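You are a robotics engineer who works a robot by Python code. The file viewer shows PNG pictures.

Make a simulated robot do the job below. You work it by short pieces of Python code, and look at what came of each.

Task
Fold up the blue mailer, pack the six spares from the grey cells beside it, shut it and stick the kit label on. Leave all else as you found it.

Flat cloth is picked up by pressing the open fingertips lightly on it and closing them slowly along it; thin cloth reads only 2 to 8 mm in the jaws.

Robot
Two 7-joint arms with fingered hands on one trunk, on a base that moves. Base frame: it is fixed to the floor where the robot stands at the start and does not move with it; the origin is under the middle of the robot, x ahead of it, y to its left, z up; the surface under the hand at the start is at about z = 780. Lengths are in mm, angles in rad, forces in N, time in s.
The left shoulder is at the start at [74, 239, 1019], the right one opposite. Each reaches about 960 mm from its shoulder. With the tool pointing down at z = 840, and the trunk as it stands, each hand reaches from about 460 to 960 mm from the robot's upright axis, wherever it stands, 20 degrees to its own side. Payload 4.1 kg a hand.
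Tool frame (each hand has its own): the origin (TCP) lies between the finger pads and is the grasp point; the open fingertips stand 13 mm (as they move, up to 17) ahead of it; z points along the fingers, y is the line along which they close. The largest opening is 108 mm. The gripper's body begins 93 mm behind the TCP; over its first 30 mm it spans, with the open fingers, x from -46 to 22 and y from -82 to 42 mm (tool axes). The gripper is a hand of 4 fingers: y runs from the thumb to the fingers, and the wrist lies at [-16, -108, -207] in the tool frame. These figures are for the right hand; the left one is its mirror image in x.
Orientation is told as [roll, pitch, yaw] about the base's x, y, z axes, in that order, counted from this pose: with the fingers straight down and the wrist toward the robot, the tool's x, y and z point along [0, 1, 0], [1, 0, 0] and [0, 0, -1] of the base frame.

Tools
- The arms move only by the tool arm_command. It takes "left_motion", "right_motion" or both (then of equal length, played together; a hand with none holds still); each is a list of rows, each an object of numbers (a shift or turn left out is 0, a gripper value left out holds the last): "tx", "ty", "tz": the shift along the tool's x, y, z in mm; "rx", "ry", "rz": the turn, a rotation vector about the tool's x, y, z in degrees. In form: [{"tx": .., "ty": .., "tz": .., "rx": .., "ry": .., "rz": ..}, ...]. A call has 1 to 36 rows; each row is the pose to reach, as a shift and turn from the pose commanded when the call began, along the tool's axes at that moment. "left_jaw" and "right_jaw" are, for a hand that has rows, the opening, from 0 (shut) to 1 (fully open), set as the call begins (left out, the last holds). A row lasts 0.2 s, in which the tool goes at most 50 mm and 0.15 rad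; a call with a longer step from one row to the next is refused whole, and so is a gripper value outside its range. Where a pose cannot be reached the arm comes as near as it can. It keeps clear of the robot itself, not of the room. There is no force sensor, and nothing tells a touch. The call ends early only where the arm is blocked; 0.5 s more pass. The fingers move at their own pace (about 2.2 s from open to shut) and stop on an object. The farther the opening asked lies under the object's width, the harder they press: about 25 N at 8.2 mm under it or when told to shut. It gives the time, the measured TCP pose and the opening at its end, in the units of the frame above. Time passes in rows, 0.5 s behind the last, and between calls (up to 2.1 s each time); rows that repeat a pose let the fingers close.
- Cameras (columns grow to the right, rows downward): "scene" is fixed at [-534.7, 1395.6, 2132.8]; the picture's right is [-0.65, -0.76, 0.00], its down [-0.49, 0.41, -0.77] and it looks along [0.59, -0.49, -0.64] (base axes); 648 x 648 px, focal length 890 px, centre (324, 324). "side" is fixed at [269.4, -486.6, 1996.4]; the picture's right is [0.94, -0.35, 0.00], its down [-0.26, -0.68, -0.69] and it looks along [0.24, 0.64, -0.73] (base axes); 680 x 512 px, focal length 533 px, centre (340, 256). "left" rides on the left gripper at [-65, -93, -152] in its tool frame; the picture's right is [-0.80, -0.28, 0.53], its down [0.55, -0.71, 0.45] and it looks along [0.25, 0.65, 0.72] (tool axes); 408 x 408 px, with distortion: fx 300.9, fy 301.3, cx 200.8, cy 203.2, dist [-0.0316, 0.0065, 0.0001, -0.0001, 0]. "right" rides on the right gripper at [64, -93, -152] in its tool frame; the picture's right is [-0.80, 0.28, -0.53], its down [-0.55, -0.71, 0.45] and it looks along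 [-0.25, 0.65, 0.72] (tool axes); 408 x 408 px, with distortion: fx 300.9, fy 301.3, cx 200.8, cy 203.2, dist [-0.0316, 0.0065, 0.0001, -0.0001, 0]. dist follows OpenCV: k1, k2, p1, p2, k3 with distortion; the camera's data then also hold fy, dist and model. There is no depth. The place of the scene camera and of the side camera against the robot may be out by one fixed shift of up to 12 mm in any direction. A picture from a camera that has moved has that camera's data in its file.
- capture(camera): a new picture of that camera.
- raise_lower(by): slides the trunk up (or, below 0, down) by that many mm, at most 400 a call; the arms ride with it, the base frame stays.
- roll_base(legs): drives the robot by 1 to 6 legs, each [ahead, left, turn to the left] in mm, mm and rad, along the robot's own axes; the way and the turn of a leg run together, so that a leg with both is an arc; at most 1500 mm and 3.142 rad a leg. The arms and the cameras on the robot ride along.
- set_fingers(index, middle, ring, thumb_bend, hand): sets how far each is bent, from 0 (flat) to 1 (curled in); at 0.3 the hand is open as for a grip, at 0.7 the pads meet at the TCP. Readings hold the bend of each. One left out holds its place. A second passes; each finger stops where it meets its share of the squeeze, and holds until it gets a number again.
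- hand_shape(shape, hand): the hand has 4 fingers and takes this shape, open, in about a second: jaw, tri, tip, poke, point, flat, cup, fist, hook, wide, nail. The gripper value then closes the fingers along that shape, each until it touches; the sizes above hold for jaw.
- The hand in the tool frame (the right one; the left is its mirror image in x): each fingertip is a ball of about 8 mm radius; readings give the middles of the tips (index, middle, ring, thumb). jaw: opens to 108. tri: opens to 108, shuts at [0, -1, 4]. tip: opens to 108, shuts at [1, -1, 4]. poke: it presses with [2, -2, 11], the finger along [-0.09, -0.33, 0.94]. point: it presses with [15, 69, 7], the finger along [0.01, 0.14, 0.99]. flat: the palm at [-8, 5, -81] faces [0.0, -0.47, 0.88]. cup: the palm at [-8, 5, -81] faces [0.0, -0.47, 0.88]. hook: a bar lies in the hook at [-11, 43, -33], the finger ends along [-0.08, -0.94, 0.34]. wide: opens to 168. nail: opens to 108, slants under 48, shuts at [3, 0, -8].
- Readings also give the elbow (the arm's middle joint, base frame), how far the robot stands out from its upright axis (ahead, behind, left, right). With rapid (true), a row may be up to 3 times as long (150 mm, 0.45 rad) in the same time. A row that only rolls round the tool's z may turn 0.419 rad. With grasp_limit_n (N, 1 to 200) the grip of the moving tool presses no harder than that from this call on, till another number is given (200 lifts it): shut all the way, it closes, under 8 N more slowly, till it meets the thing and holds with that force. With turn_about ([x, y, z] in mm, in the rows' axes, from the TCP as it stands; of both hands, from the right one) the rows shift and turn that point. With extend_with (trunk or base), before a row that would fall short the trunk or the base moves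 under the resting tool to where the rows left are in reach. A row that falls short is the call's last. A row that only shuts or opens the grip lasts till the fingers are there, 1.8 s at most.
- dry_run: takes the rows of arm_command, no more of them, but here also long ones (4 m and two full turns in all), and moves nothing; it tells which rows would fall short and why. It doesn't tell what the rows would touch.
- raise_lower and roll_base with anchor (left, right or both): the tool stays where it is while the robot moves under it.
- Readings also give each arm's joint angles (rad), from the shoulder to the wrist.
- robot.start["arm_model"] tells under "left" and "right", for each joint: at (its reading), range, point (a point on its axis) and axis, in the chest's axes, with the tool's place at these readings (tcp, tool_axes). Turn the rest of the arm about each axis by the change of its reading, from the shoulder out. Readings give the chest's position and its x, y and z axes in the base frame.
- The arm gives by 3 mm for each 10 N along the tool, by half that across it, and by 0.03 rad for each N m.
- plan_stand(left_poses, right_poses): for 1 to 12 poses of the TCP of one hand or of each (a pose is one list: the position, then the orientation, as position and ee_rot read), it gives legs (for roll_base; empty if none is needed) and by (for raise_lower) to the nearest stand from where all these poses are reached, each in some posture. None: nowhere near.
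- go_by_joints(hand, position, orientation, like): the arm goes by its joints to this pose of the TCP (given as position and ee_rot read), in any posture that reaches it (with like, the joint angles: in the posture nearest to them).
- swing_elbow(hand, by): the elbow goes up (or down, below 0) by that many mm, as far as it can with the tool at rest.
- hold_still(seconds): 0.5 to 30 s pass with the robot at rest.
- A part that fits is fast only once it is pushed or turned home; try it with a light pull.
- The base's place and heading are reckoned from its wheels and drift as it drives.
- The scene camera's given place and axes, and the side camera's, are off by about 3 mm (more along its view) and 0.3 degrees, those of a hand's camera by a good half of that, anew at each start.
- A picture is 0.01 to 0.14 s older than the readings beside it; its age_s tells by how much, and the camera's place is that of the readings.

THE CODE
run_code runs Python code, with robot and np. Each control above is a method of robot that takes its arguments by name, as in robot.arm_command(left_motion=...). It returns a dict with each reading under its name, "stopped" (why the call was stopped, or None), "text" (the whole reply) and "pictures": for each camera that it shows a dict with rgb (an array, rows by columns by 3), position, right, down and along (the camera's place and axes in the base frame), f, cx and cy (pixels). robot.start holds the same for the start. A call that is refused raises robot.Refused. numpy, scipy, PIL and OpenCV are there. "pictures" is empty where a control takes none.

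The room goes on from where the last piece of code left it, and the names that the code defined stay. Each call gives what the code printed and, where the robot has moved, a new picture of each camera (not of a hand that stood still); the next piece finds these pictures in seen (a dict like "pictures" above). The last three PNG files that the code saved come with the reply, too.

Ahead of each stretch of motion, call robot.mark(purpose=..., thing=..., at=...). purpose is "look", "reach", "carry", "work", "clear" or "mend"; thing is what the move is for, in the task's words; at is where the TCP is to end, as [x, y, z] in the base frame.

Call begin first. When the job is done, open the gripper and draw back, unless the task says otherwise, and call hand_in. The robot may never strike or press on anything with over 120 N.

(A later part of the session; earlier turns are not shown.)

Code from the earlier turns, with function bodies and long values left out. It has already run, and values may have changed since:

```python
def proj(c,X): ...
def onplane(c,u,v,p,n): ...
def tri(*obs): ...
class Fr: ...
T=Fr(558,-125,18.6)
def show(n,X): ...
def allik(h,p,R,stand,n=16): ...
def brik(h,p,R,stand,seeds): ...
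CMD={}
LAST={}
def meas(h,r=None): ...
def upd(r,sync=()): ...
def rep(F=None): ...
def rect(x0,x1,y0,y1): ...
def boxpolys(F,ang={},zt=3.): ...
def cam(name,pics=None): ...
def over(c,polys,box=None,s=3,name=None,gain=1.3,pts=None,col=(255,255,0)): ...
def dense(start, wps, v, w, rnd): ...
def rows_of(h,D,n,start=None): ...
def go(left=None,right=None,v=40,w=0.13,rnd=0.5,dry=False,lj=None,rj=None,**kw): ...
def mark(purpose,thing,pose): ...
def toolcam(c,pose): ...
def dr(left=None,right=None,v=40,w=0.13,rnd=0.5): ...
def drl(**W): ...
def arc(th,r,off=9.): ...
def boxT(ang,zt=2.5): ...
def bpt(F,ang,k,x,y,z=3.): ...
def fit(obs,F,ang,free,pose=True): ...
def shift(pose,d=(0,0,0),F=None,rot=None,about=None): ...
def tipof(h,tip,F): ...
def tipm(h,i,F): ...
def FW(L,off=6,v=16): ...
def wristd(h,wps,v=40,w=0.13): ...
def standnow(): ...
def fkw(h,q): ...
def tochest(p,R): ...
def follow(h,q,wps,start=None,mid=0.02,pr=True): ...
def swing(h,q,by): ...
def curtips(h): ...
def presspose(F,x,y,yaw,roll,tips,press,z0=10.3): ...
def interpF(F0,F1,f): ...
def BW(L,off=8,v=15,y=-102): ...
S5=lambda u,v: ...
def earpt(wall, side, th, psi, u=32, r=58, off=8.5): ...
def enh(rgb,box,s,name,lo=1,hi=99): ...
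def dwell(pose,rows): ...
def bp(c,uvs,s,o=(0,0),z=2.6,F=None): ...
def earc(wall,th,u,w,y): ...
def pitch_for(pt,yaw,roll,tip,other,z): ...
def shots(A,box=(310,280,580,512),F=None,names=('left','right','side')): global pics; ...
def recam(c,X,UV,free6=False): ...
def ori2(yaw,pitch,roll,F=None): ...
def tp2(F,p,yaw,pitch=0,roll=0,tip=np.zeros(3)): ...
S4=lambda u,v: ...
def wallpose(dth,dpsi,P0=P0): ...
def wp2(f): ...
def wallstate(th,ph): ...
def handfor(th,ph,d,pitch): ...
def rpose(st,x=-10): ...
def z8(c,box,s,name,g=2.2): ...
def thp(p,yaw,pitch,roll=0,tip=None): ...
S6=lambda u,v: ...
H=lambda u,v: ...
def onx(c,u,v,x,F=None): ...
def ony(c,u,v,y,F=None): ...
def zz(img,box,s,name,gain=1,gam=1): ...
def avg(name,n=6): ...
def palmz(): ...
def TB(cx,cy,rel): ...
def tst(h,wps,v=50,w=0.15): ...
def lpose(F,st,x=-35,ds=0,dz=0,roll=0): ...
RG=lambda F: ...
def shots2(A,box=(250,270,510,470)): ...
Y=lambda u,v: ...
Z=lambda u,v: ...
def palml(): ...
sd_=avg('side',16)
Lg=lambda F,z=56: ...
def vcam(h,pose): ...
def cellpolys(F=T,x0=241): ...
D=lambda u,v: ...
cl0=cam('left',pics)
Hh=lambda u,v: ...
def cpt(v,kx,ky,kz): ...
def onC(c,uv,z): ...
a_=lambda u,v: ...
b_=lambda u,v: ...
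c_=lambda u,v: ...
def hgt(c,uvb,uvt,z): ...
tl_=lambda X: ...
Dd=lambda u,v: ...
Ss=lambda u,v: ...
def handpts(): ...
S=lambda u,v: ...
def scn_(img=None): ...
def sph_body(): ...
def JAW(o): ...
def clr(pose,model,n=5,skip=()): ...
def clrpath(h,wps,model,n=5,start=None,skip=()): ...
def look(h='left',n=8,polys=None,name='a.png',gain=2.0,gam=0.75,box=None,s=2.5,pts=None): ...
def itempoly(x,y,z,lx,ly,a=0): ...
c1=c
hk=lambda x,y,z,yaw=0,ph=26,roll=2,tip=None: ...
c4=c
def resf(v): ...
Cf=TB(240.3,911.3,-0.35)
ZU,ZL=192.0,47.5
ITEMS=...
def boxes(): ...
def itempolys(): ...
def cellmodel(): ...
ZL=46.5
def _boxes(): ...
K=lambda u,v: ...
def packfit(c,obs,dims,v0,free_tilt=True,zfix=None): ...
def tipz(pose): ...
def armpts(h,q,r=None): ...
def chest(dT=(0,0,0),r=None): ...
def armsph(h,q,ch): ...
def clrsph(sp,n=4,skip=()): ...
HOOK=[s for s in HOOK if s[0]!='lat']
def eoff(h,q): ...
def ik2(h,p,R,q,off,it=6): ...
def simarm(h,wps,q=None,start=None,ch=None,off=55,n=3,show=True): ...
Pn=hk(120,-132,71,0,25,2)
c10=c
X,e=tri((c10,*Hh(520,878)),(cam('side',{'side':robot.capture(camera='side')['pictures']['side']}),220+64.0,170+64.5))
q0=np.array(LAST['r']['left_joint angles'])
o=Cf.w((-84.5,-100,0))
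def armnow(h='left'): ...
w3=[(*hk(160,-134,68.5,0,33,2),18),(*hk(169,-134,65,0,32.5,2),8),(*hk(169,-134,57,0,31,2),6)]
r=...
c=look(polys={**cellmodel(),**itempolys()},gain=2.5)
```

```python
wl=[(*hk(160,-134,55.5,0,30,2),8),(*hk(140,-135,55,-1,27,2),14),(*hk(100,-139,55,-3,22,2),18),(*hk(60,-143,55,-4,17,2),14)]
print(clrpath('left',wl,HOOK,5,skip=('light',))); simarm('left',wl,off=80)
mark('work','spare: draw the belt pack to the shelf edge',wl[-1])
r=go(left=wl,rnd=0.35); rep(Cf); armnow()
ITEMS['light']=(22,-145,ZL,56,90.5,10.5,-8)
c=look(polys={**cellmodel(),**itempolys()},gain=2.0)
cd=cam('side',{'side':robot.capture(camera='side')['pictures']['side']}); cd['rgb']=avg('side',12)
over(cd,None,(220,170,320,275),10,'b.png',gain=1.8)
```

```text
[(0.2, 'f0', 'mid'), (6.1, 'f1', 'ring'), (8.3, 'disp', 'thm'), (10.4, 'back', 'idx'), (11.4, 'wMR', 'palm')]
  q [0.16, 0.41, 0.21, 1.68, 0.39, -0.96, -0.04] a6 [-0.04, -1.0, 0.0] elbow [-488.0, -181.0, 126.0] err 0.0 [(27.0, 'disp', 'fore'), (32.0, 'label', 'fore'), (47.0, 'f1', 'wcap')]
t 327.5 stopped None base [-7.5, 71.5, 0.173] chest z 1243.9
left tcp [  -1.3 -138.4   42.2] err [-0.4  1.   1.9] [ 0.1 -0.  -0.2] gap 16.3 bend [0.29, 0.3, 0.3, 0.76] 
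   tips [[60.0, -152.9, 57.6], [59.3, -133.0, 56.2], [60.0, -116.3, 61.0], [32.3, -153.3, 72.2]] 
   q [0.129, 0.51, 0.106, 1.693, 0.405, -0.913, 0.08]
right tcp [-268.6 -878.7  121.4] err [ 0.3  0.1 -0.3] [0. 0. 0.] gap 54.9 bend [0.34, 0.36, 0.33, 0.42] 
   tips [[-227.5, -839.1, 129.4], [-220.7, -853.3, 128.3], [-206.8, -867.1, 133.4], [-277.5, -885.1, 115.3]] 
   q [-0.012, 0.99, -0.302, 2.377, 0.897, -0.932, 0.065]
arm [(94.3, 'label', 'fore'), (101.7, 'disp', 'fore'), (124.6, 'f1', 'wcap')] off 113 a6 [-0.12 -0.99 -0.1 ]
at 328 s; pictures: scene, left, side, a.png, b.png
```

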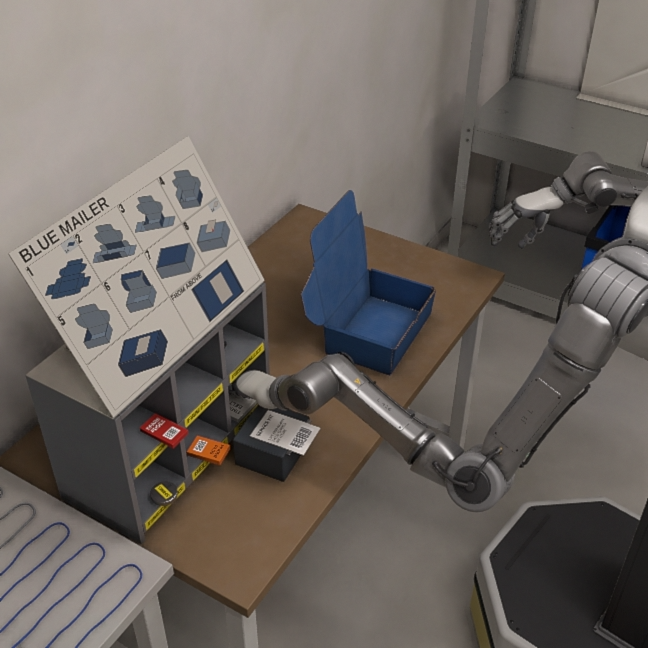

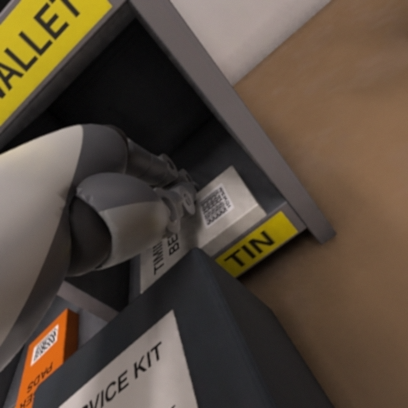

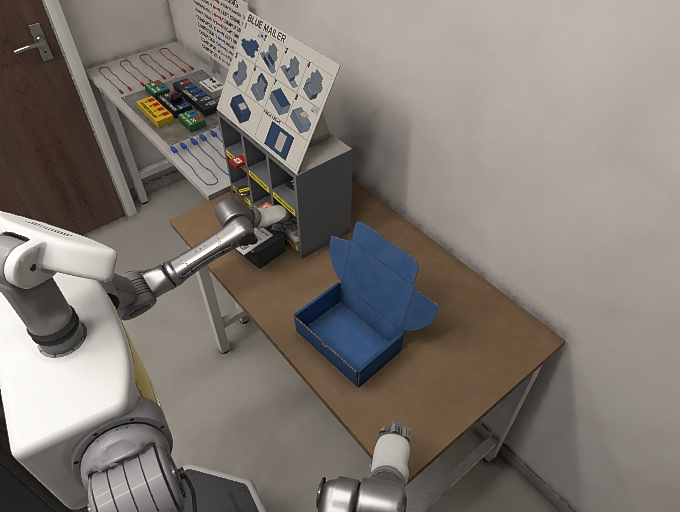

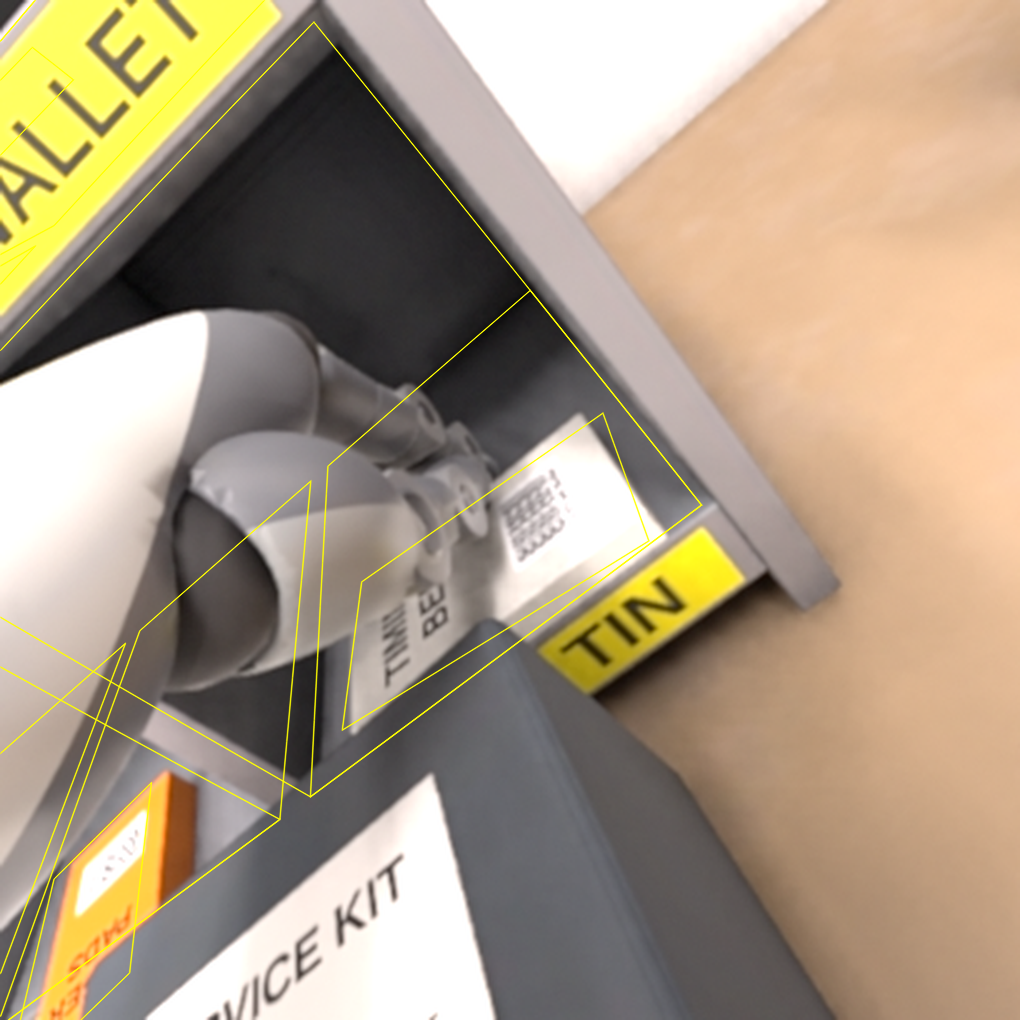

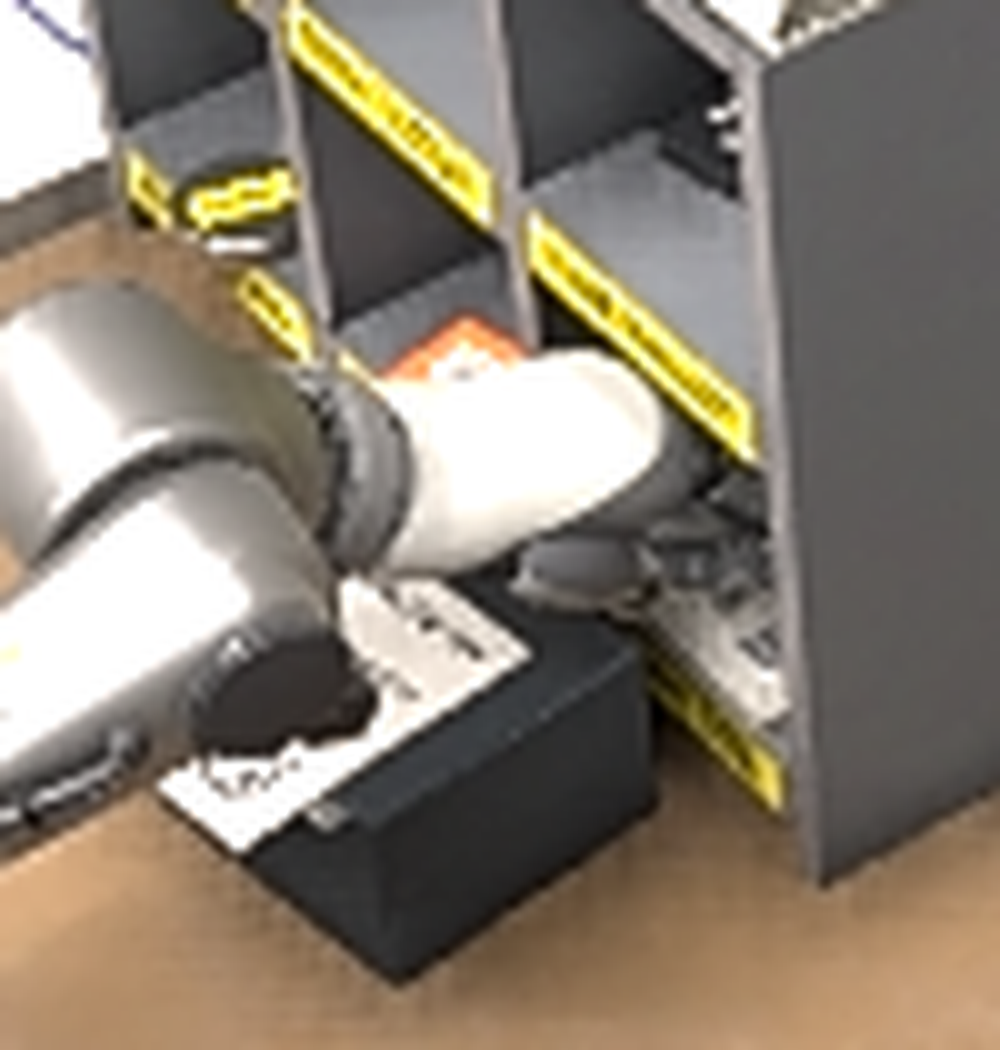

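```python
c11=look(polys=None,gain=1.25,gam=0.9,box=(130,150,310,310),s=6,n=16)
K=lambda u,v:np.array((130+u/6,150+v/6))
print('ref',onC(c11,Hh(712,506),ZL),[Cf.l(onplane(c11,*Hh(*uv),Cf.w((-2.5,0,0)),Cf.R[:,0])).round(1).tolist() for uv in [(703,526),(747,579)]],'disp',onC(c11,Hh(492,619),73))
print([onC(c11,Hh(*p),ZL+10) for p in [(581,413),(645,513),(500,618),(352,733)]],onC(c11,Hh(667,535),ZL),onC(c11,Hh(525,638),ZL))
```

```text
ref [  -2.7 -200.7   46.5] [[-2.5, -196.3, 43.3], [-2.5, -196.6, 21.8]] disp [ -22.4 -153.8   73. ]
[array([  52. , -188.8,   56.5]), array([  -3. , -188.4,   56.5]), array([  -1.5, -147. ,   56.5]), array([ -2.4, -99.3,  56.5])] [  -1.4 -188.8   46.5] [  -0.5 -147.    46.5]
at 328 s; pictures: a.png
```

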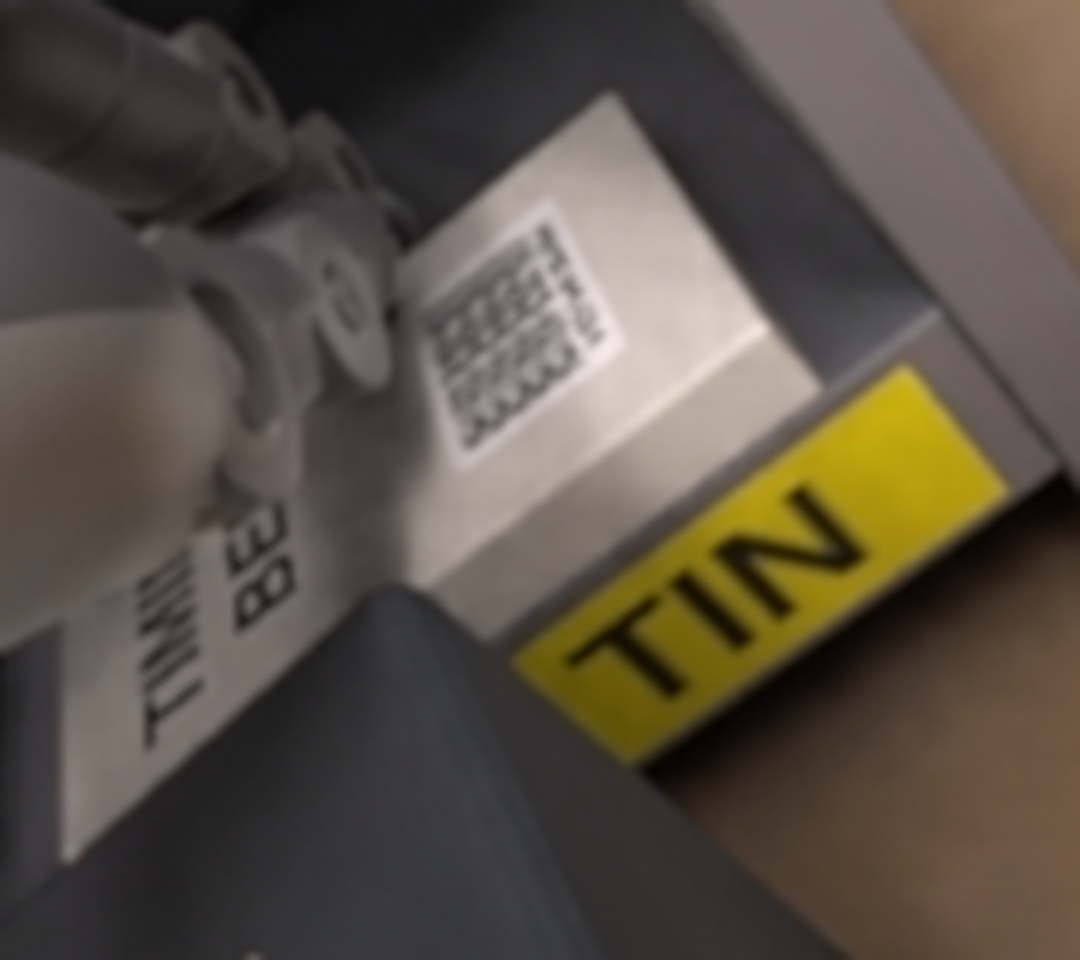

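```python
wl=[(*hk(52,-144,54.5,-11,15,2),6),(*hk(43.5,-144,54.5,-14,14,2),5),(*hk(47,-144,60,-14,14,2),6),(*hk(46,-143,73,-12,15,2),10)]
ITEMS['light']=(8.5,-144,ZL,56,90.5,10.5,-8)
w2=[hk(5,-140,86,-8,18,2),hk(-24,-135,110,-4,20,2),hk(-30,-130,200,0,20,2),(*hk(-12,-128,232,0,20,2),25)]
print(clrpath('left',wl,HOOK,5,skip=('light',)),clrpath('left',w2,HOOK,5,start=wl[-1][:2])); simarm('left',wl+w2,off=113)
mark('work','spare: draw the belt pack to the shelf edge',wl[1])
r=go(left=wl,rnd=0.3,w=0.07); rep(Cf)
c12=look(polys=itempolys(),gain=1.25,gam=0.9,box=(130,150,310,310),s=6,n=16,name='b.png')
mark('reach','spare: dark wallet, top-right cell',w2[-1])
r=go(left=w2,rnd=0.4); rep(Cf); armnow()
c13=look(polys={**cellmodel(),**itempolys()},gain=2.5,n=16)
```

```text
[(-0.2, 'f0', 'mid'), (0.1, 'f1', 'mcp'), (8.4, 'disp', 'thm'), (10.8, 'wMR', 'palm'), (14.4, 'label', 'thm')] [(0.1, 'f1', 'mcp'), (9.8, 'light', 'mid'), (13.0, 'wMR', 'palm'), (17.4, 'disp', 'tht'), (18.5, 'f0', 'mid')]
  q [0.12, 0.54, 0.32, 2.16, 0.43, -1.38, 0.17] a6 [-0.09, -0.98, -0.18] elbow [-500.0, -133.0, 147.0] err 0.0 [(89.8, 'label', 'fore'), (96.5, 'disp', 'fore'), (120.4, 'f1', 'wcap')]
t 329.4 stopped None base [-7.5, 71.5, 0.173] chest z 1243.8
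left tcp [ -13.9 -130.    60.6] err [0.4 0.9 0.2] [-0.   0.5 -0.3] gap 16.3 bend [0.29, 0.3, 0.3, 0.76] 
   tips [[45.4, -152.9, 73.3], [47.4, -133.2, 71.9], [50.6, -116.7, 76.7], [18.6, -149.6, 89.2]] 
   q [0.105, 0.644, 0.093, 1.74, 0.642, -0.956, -0.023]
right tcp [-268.3 -878.5  121.4] err [ 0.5  0.3 -0.3] [0. 0. 0.] gap 54.9 bend [0.34, 0.36, 0.33, 0.42] 
   tips [[-227.2, -838.9, 129.4], [-220.4, -853.1, 128.3], [-206.5, -866.8, 133.4], [-277.2, -884.9, 115.3]] 
   q [-0.012, 0.99, -0.302, 2.377, 0.897, -0.932, 0.066]
t 331.3 stopped None base [-7.5, 71.5, 0.173] chest z 1243.5
left tcp [ -72.2 -129.7  215.3] err [-0.1 -1.2  1.2] [-0.2  0.3 -0.2] gap 16.3 bend [0.29, 0.3, 0.3, 0.76] 
   tips [[-10.8, -139.8, 233.5], [-12.9, -120.1, 232.0], [-13.6, -103.3, 236.7], [-39.1, -142.1, 246.9]] 
   q [0.072, 0.656, 0.248, 2.176, 0.463, -1.318, 0.3]
right tcp [-268.5 -878.5  121.6] err [ 0.3  0.3 -0.1] [0. 0. 0.] gap 54.9 bend [0.34, 0.36, 0.33, 0.42] 
   tips [[-227.5, -838.9, 129.6], [-220.6, -853.2, 128.5], [-206.8, -866.9, 133.6], [-277.4, -884.9, 115.5]] 
   q [-0.012, 0.99, -0.3, 2.377, 0.897, -0.932, 0.066]
arm [(210.7, 'top', 'wcap'), (215.5, 'wMR', 'wcap'), (224.3, 'wRR', 'fore')] off 154 a6 [-0.17 -0.95 -0.28]
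at 331 s; pictures: scene, left, side, b.png, a.png
```

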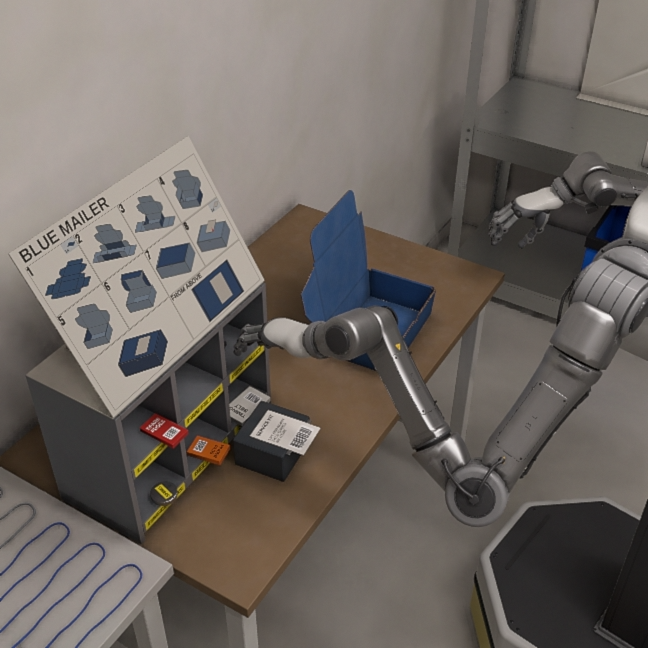

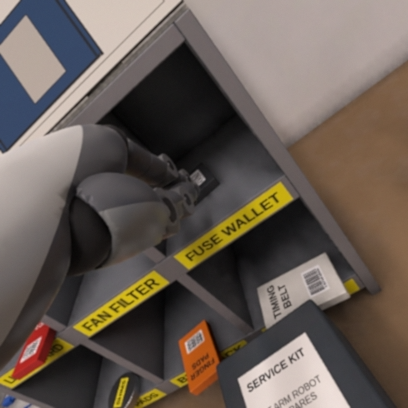

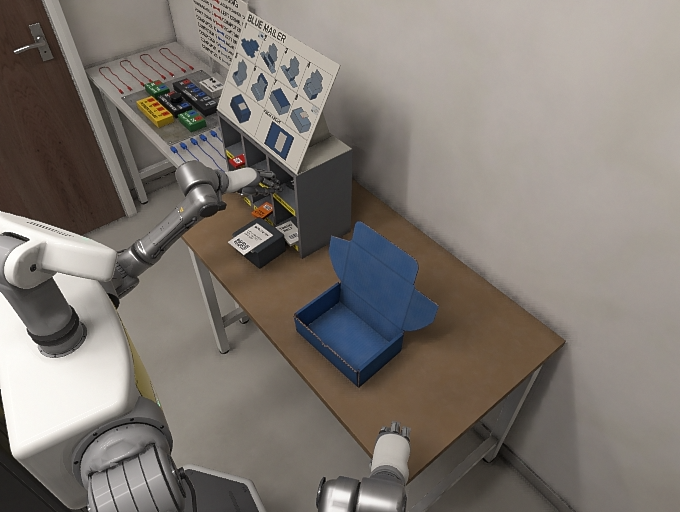

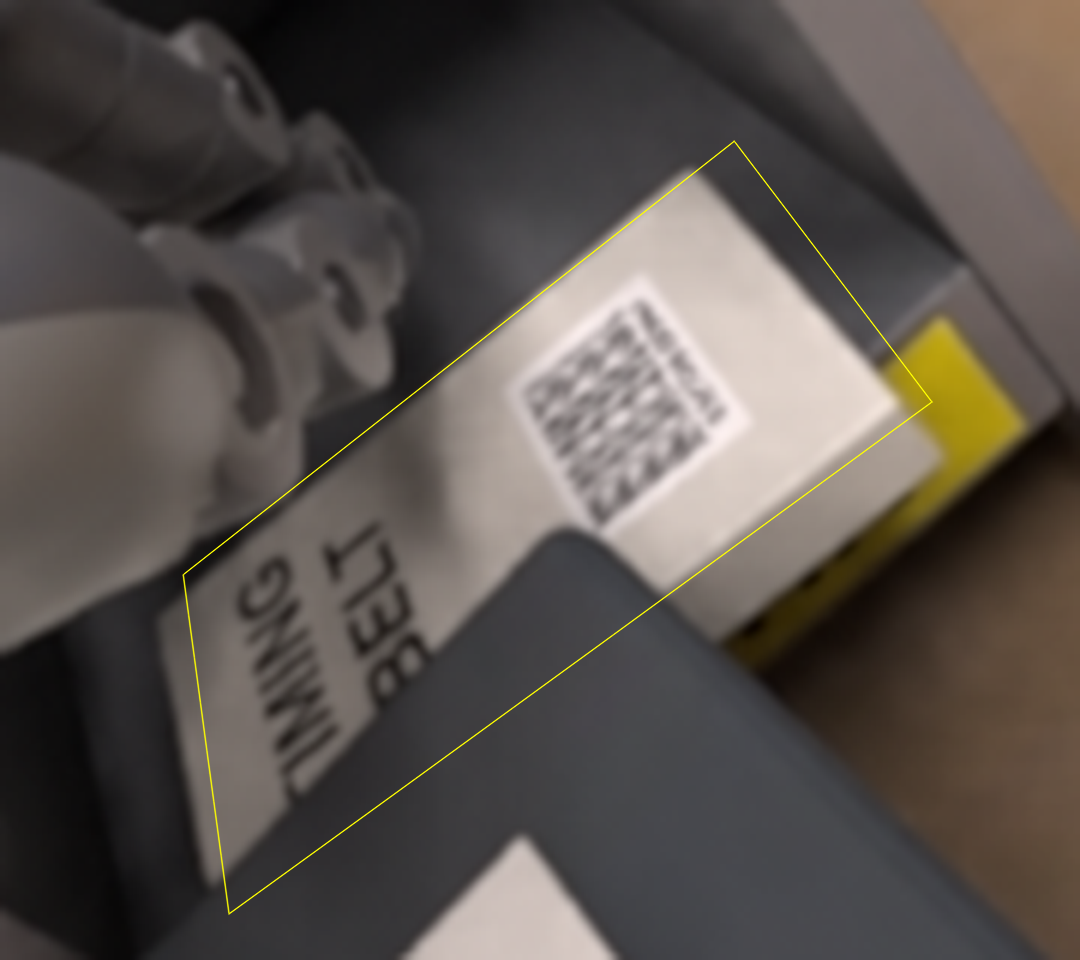

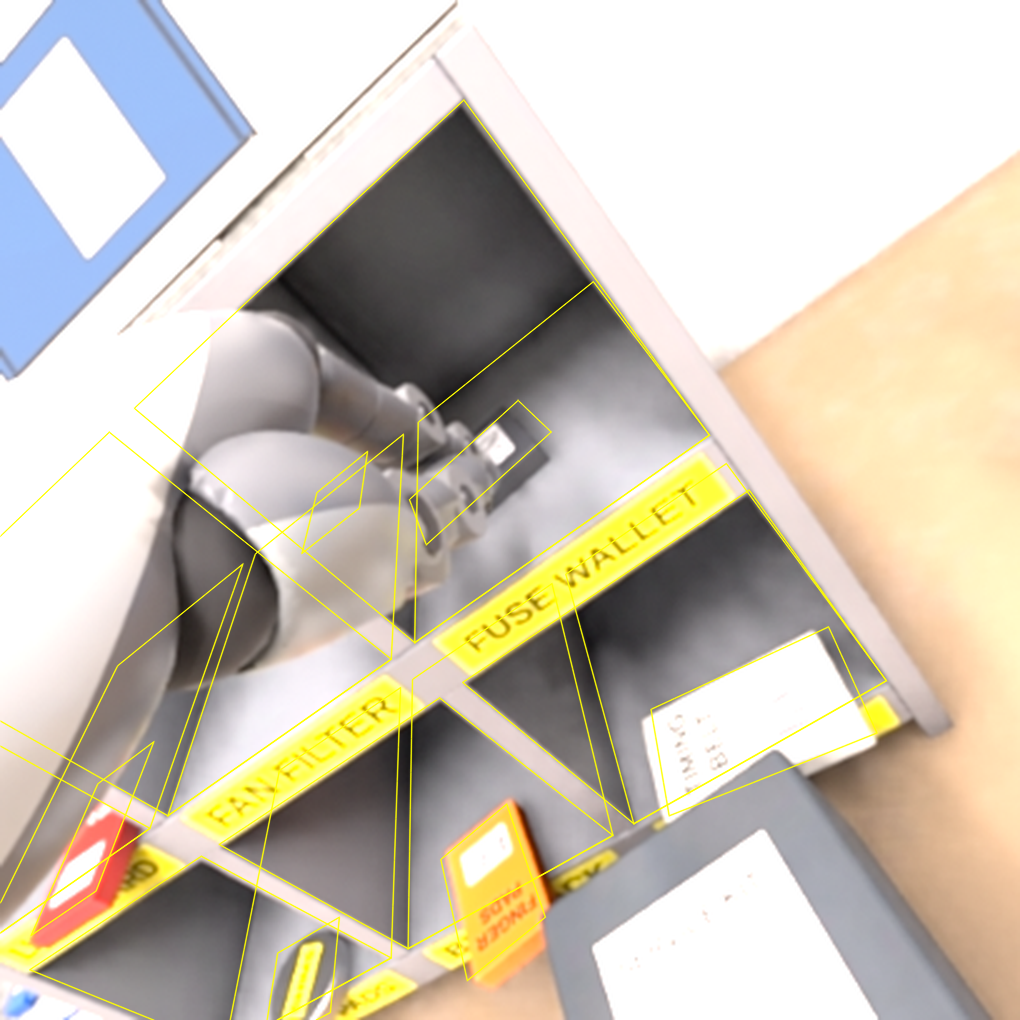

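```python
print('belt',[onC(c12,K(*p),ZL+10.3) for p in [(690,167),(902,403),(157,612)]],onC(c12,K(945,462),ZL),'ref',onC(c12,K(965,265),ZL),onC(c12,K(567,527),73))
zz(c13['rgb'],(175,145,240,215),15,'a.png',gain=4,gam=0.8)
cd=cam('side',{'side':robot.capture(camera='side')['pictures']['side']}); sdd=avg('side',20)
zz(sd_,(268,165,308,205),25,'b.png',gain=3,gam=0.8)
print(onC(c13,Hh(550,457),ZU),onC(c13,Hh(510,408),ZU+9),onC(c13,Hh(490,512),ZU))
print('cl0',onC(cl0,a_(1000,190),ZU+0.5),onC(cl0,a_(700,440),ZU+0.5),onC(cl0,a_(965,140),ZU+9.5),onC(cl0,a_(790,228),ZU+9.5),onC(cl0,a_(680,325),ZU+9.5))
print('side',onC(cd,(220+66.0,170+15.2),ZU),onC(cd,(220+52.6,170+19.6),ZU))
```

```text
belt [array([  32.5, -186.9,   56.8]), array([ -22.8, -182.9,   56.8]), array([ 40.3, -97.6,  56.8])] [ -22.3 -182.5   46.5] ref [  -2.6 -199.7   46.5] [ -22.3 -151.6   73. ]
[  54.  -145.3  192. ] [  98.3 -137.7  201. ] [  46.6 -113.8  192. ]
cl0 [  54.8 -145.7  192.5] [ 42.5 -88.8 192.5] [  54.8 -144.8  201.5] [  78.8 -126.8  201.5] [  70.7 -103.2  201.5]
side [ 42.7 -84.9 192. ] [ -0.6 -76.7 192. ]
at 331 s; pictures: a.png, b.png
```

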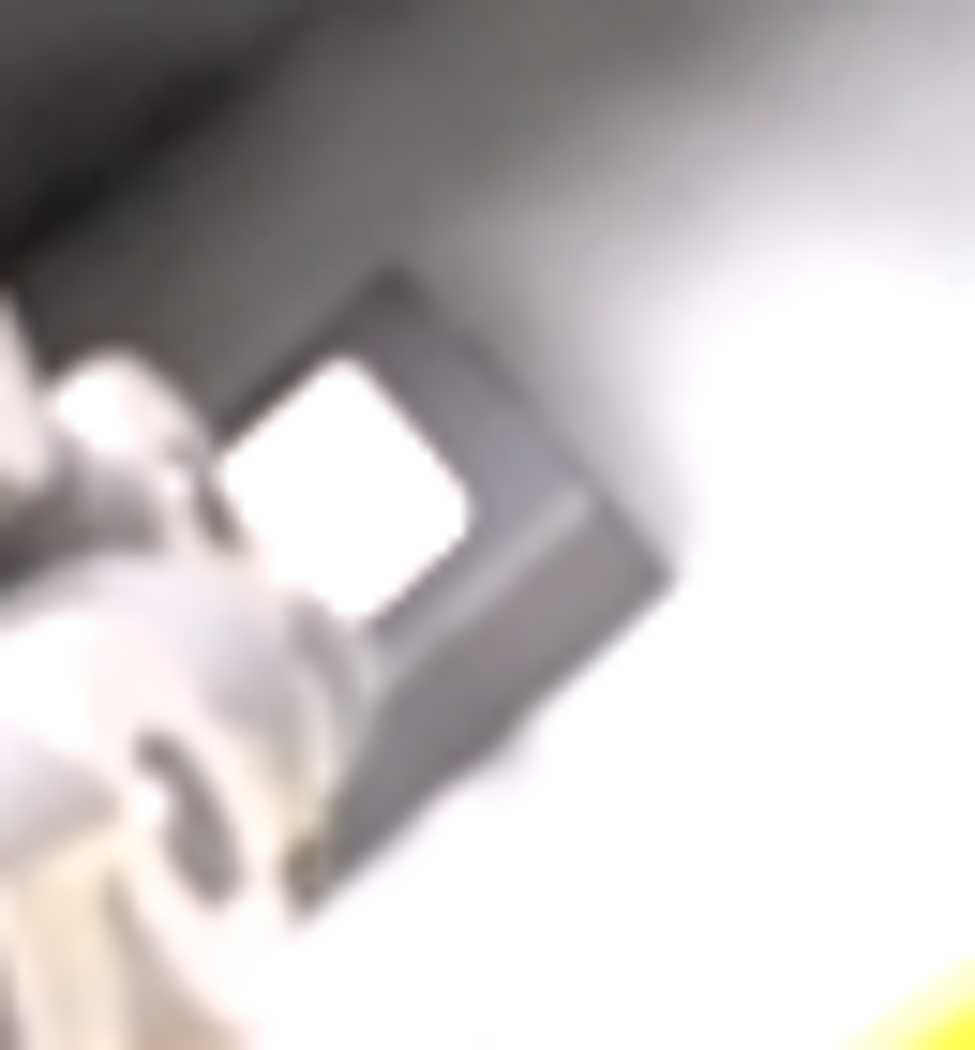

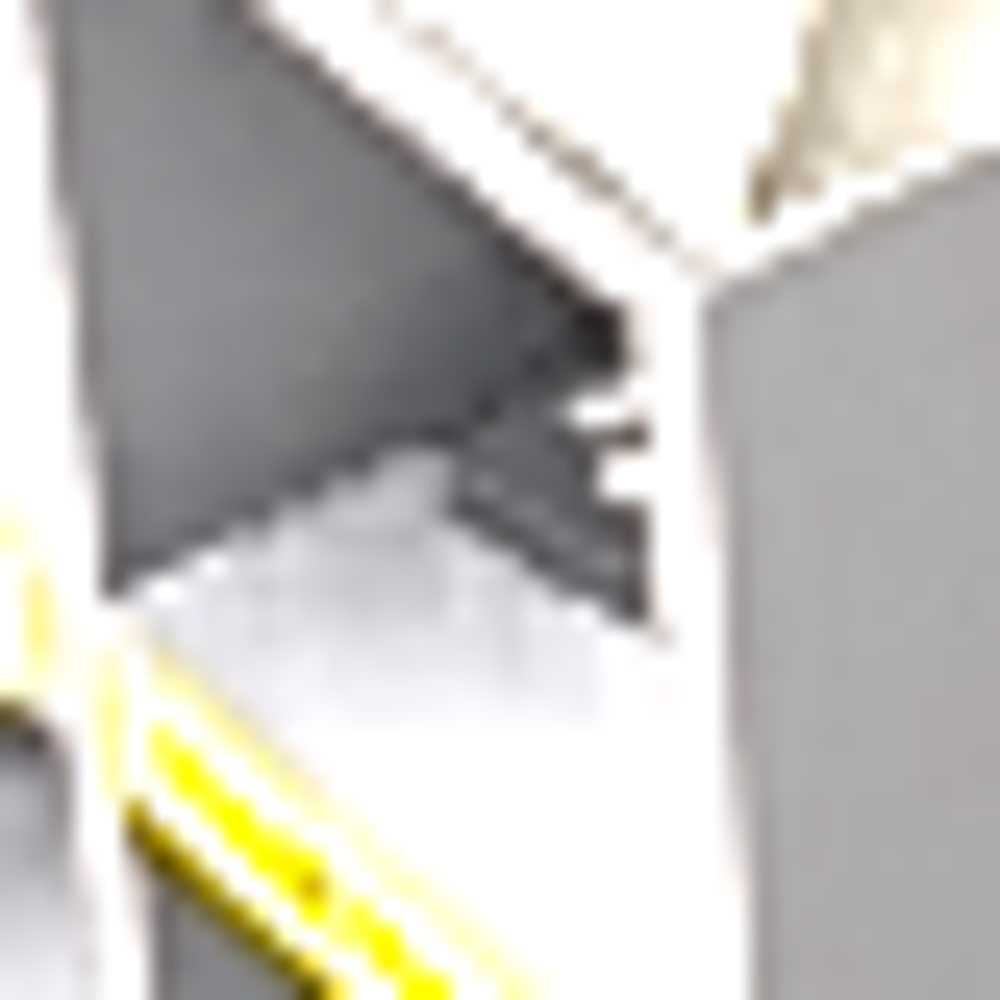

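```python
ITEMS['light']=(8.9,-140.3,ZL,55.5,90,10.5,-4.7); ITEMS['dark']=(69,-110,ZU,44,64,9,11.5)
w2=[(*hk(30,-122,217,10,25,4),30),(*hk(98,-114,214,16,28,4),28),(*hk(108,-114,210,16,28,4),9),(*hk(108,-114,200.5,16,27,4),6)]
wl=[(*hk(100,-114,200.5,16,26,4),8),(*hk(46,-115,200.5,18,24,4),14)]
print(clrpath('left',w2,HOOK,5),clrpath('left',wl,HOOK,4,start=w2[-1][:2],skip=('dark',)),tipz(w2[-1][:2])); simarm('left',w2+wl,off=140)
mark('reach','spare: dark wallet, top-right cell',w2[-1])
r=go(left=w2,rnd=0.35); rep(Cf)
if not r['stopped']:
    mark('work','spare: draw the dark wallet to the shelf edge',wl[-1])
    r=go(left=wl,rnd=0.35); rep(Cf)
ITEMS['dark']=(12,-111,ZU,44,64,9,22)
c14=look(polys={**cellmodel(),**itempolys()},gain=2.5,n=16,box=(110,120,330,340),s=4.8)
```

```text
[(0.5, 'f1', 'mid'), (1.6, 'dark', 'tht'), (7.3, 'wMR', 'dip'), (16.1, 'top', 'palm'), (22.5, 'wRR', 'palm')] [(0.5, 'f1', 'mid'), (7.2, 'wMR', 'dip'), (22.5, 'wRR', 'tball'), (26.6, 'top', 'palm')] [[113.5, -123.1, 200.9], [104.9, -105.3, 200.5], [99.0, -89.7, 205.1], [83.9, -134.3, 210.6]]
  q [0.18, 0.58, 0.01, 1.93, -0.04, -1.23, 0.63] a6 [-0.04, -0.82, -0.57] elbow [-474.0, -132.0, 157.0] err 0.0 [(91.0, 'top', 'wcap'), (101.0, 'wRR', 'wcap'), (120.3, 'f1', 'fore')]
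t 333.3 stopped None base [-7.5, 71.5, 0.173] chest z 1243.5
left tcp [  53.9 -128.3  177.2] err [1.3 1.1 1.8] [ 0.1  0.1 -0. ] gap 16.3 bend [0.29, 0.3, 0.3, 0.76] 
   tips [[113.3, -122.9, 202.7], [106.1, -104.3, 201.6], [100.3, -88.7, 206.9], [85.4, -133.6, 212.3]] 
   q [0.316, 0.461, 0.106, 1.74, -0.073, -1.082, 0.456]
right tcp [-268.5 -879.   121.4] err [ 0.3 -0.1 -0.3] [0. 0. 0.] gap 54.9 bend [0.34, 0.36, 0.33, 0.42] 
   tips [[-227.5, -839.3, 129.4], [-220.6, -853.6, 128.3], [-206.8, -867.3, 133.4], [-277.5, -885.3, 115.3]] 
   q [-0.014, 0.99, -0.3, 2.379, 0.897, -0.932, 0.066]
t 335.0 stopped None base [-7.5, 71.5, 0.173] chest z 1243.5
left tcp [  -8.9 -131.7  179.8] err [1.1 1.1 1.3] [-0.1 -0.1  0.2] gap 16.3 bend [0.29, 0.3, 0.3, 0.76] 
   tips [[51.4, -123.3, 202.3], [43.4, -105.1, 201.3], [37.2, -89.7, 206.6], [24.4, -135.0, 213.4]] 
   q [0.22, 0.442, 0.129, 1.943, -0.075, -1.248, 0.459]
right tcp [-268.4 -879.   121.3] err [ 0.5 -0.2 -0.4] [0. 0. 0.] gap 54.9 bend [0.34, 0.36, 0.33, 0.42] 
   tips [[-227.3, -839.4, 129.3], [-220.4, -853.6, 128.2], [-206.6, -867.3, 133.3], [-277.3, -885.4, 115.2]] 
   q [-0.012, 0.99, -0.3, 2.377, 0.897, -0.932, 0.066]
at 335 s; pictures: scene, left, side, a.png
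```

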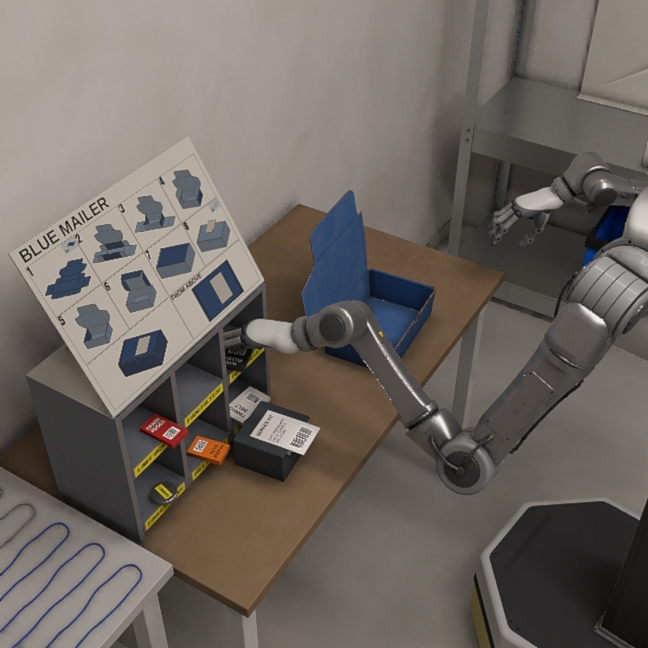

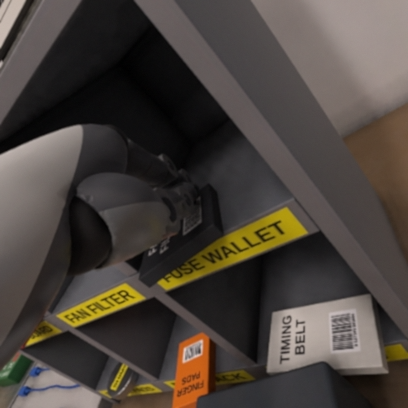

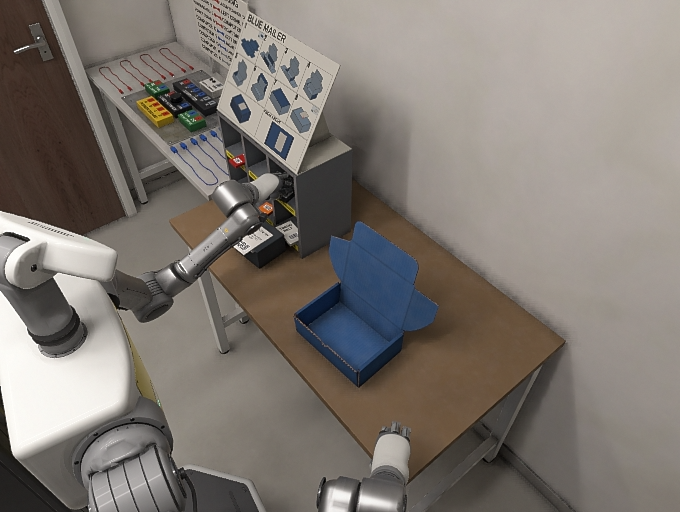

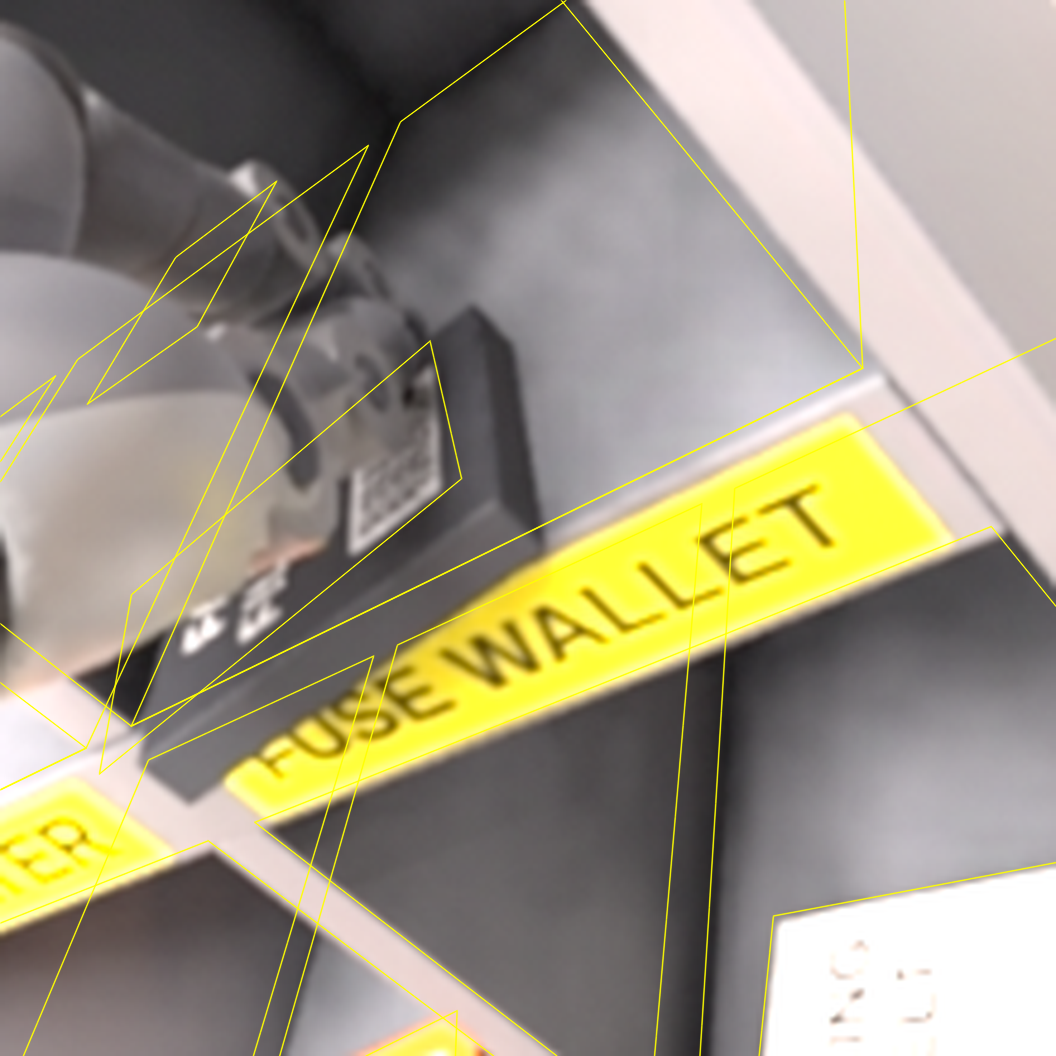

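```python
K4=lambda u,v:np.array((110+u/4.8,120+v/4.8))
print('ref',onC(c14,K4(882,378),ZU),onC(c14,K4(130,735),ZU),[Cf.l(onplane(c14,*K4(*uv),Cf.w((-2.5,0,0)),Cf.R[:,0])).round(1).tolist() for uv in [(849,410),(956,538),(222,780)]])
for dz in (0,-1):
    print([onC(c14,K4(*p),ZU+dz) for p in [(190,805),(545,548),(513,345)]],[onC(c14,K4(*p),ZU+dz+9) for p in [(140,755),(497,503),(472,303)]])
for nm,cc in (('c1',c1),('c4',c4)): pass
zz(c4['rgb'],(255,45,345,120),11,'a.png',gain=6,gam=0.7)
zz(c1['rgb'],(260,90,345,160),12,'b.png',gain=6,gam=0.7)
K1=lambda u,v:np.array((260+u/12,90+v/12))
print('pcb',[onC(c1,K1(*p),ZU+0.3) for p in [(385,672),(852,325),(135,635)]],[onC(c1,K1(*p),ZU+1.9) for p in [(135,622)]])
print('conn',[onC(c1,K1(*p),ZU+z) for z in (11,) for p in [(290,560),(775,205),(228,548),(665,215)]])
print('chip',[[onC(c1,K1(*p),ZU+z) for p in [(185,480),(490,295),(400,310)]] for z in (8,10,12)])
```

```text
ref [  -3.3 -201.2  192. ] [ -2.2 -75.1 192. ] [[-2.5, -195.9, 189.6], [-2.5, -195.9, 167.8], [-2.5, -80.7, 177.5]]
[array([-22.7, -99.6, 192. ]), array([  -4.7, -156.5,  192. ]), array([  47.1, -140.9,  192. ])] [array([-20.5, -98.5, 201. ]), array([  -5.3, -156.7,  201. ]), array([  48.1, -140.2,  201. ])]
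[array([-21.5, -97.9, 191. ]), array([  -3.2, -155.4,  191. ]), array([  49.2, -139.6,  191. ])] [array([-19.1, -96.5, 200. ]), array([  -3.7, -155.5,  200. ]), array([  50.4, -138.7,  200. ])]
pcb [array([116. ,  -7.1, 192.3]), array([114.6, -47.8, 192.3]), array([180.2, -10.6, 192.3])] [array([177. , -10.4, 193.9])]
conn [array([116.3,  -5.9, 203. ]), array([113. , -46.8, 203. ]), array([133.2,  -7.7, 203. ]), array([133.7, -49.1, 203. ])]
chip [[array([184.3, -23. , 200. ]), array([166.6, -47.8, 200. ]), array([187.1, -48.3, 200. ])], [array([173.1, -19.7, 202. ]), array([156. , -43.6, 202. ]), array([175.8, -44.1, 202. ])], [array([162. , -16.4, 204. ]), array([145.5, -39.4, 204. ]), array([164.6, -39.9, 204. ])]]
at 335 s; pictures: a.png, b.png
```

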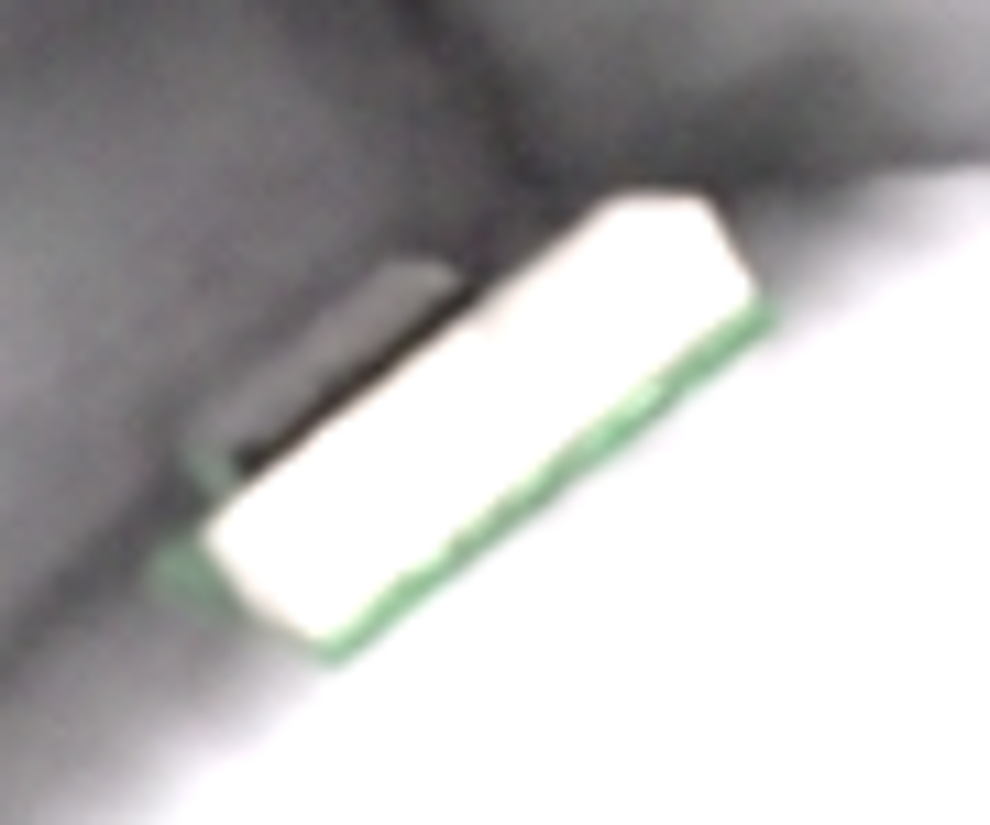

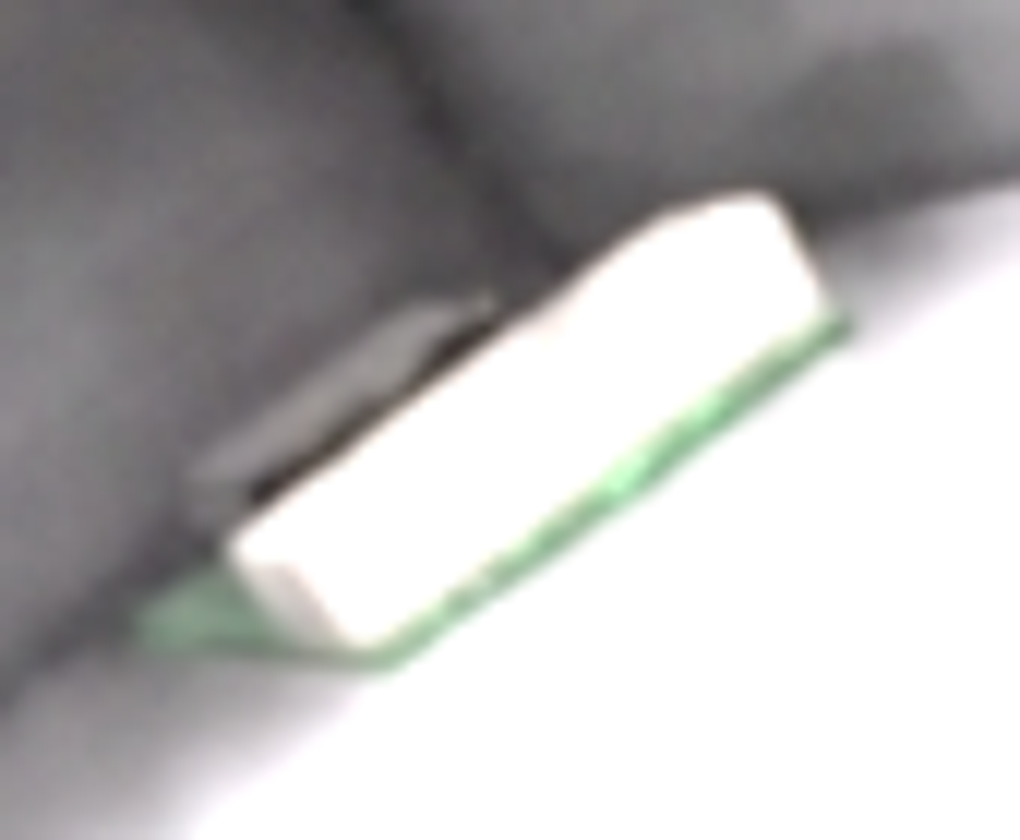

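```python
wl=[(*hk(38.5,-115.5,200.5,18,24,4),6),(*hk(41.5,-115,206,18,24,4),6),(*hk(40,-115,217,17,24,4),10)]
ITEMS['dark']=(5.3,-120,ZU,55,60,9,17); ITEMS['pcb']=(145.5,-28,ZU,63,41,11,-2)
w2=[hk(-22,-118,222,10,23,3),hk(-28,-40,226,3,23,2),hk(-5,-8,226,0,23,2),(*hk(40,-5,222,0,23,2),25)]
print(clrpath('left',w2,HOOK,5,start=wl[-1][:2])); simarm('left',wl+w2,off=120)
mark('work','spare: draw the dark wallet to the shelf edge',wl[0])
r=go(left=wl,rnd=0.3)
mark('reach','spare: circuit board, top-middle cell',w2[-1])
r=go(left=w2,rnd=0.4); rep(Cf); armnow()
c15=look(polys={**cellmodel(),**itempolys()},gain=2.5,n=40)
uv=proj(c15,Cf.w((145,-28,197))); bx=(int(uv[0])-35,int(uv[1])-30,int(uv[0])+35,int(uv[1])+30); print(bx); zz(c15['rgb'],bx,15,'b.png',gain=5,gam=0.75)
```

```text
[(8.2, 'wMR', 'dip'), (8.6, 'dark', 'mid'), (17.1, 'f1', 'mid'), (19.0, 'top', 'mcp'), (29.4, 'wLM', 'pip')]
  q [0.13, 0.72, 0.41, 1.79, 0.68, -1.09, -0.01] a6 [0.01, -1.0, -0.03] elbow [-491.0, -77.0, 191.0] err 0.0 [(146.3, 'top', 'wcap'), (152.4, 'wRR', 'fore'), (158.9, 'lid', 'fend')]
t 339.2 stopped None base [-7.5, 71.5, 0.173] chest z 1244.0
left tcp [-18.5  -5.  202.3] err [0.6 0.5 1.3] [ 0.1  0.1 -0.2] gap 16.3 bend [0.29, 0.3, 0.3, 0.76] 
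   tips [[41.8, -15.4, 223.9], [39.9, 4.4, 222.3], [39.0, 21.2, 227.0], [12.8, -17.6, 235.7]] 
   q [0.101, 0.773, 0.372, 1.808, 0.696, -1.052, 0.051]
right tcp [-267.7 -877.   121.8] err [1.1 1.8 0.1] [0. 0. 0.] gap 54.9 bend [0.34, 0.36, 0.33, 0.42] 
   tips [[-226.6, -837.4, 129.8], [-219.8, -851.6, 128.7], [-205.9, -865.3, 133.8], [-276.6, -883.4, 115.7]] 
   q [-0.012, 0.99, -0.3, 2.377, 0.897, -0.932, 0.066]
arm [(163.3, 'top', 'wcap'), (169.1, 'wLM', 'wcap'), (169.2, 'wMR', 'fore')] off 138 a6 [-0.03 -1.   -0.08]
(179, 128, 249, 188)
at 339 s; pictures: scene, left, side, a.png, b.png
```

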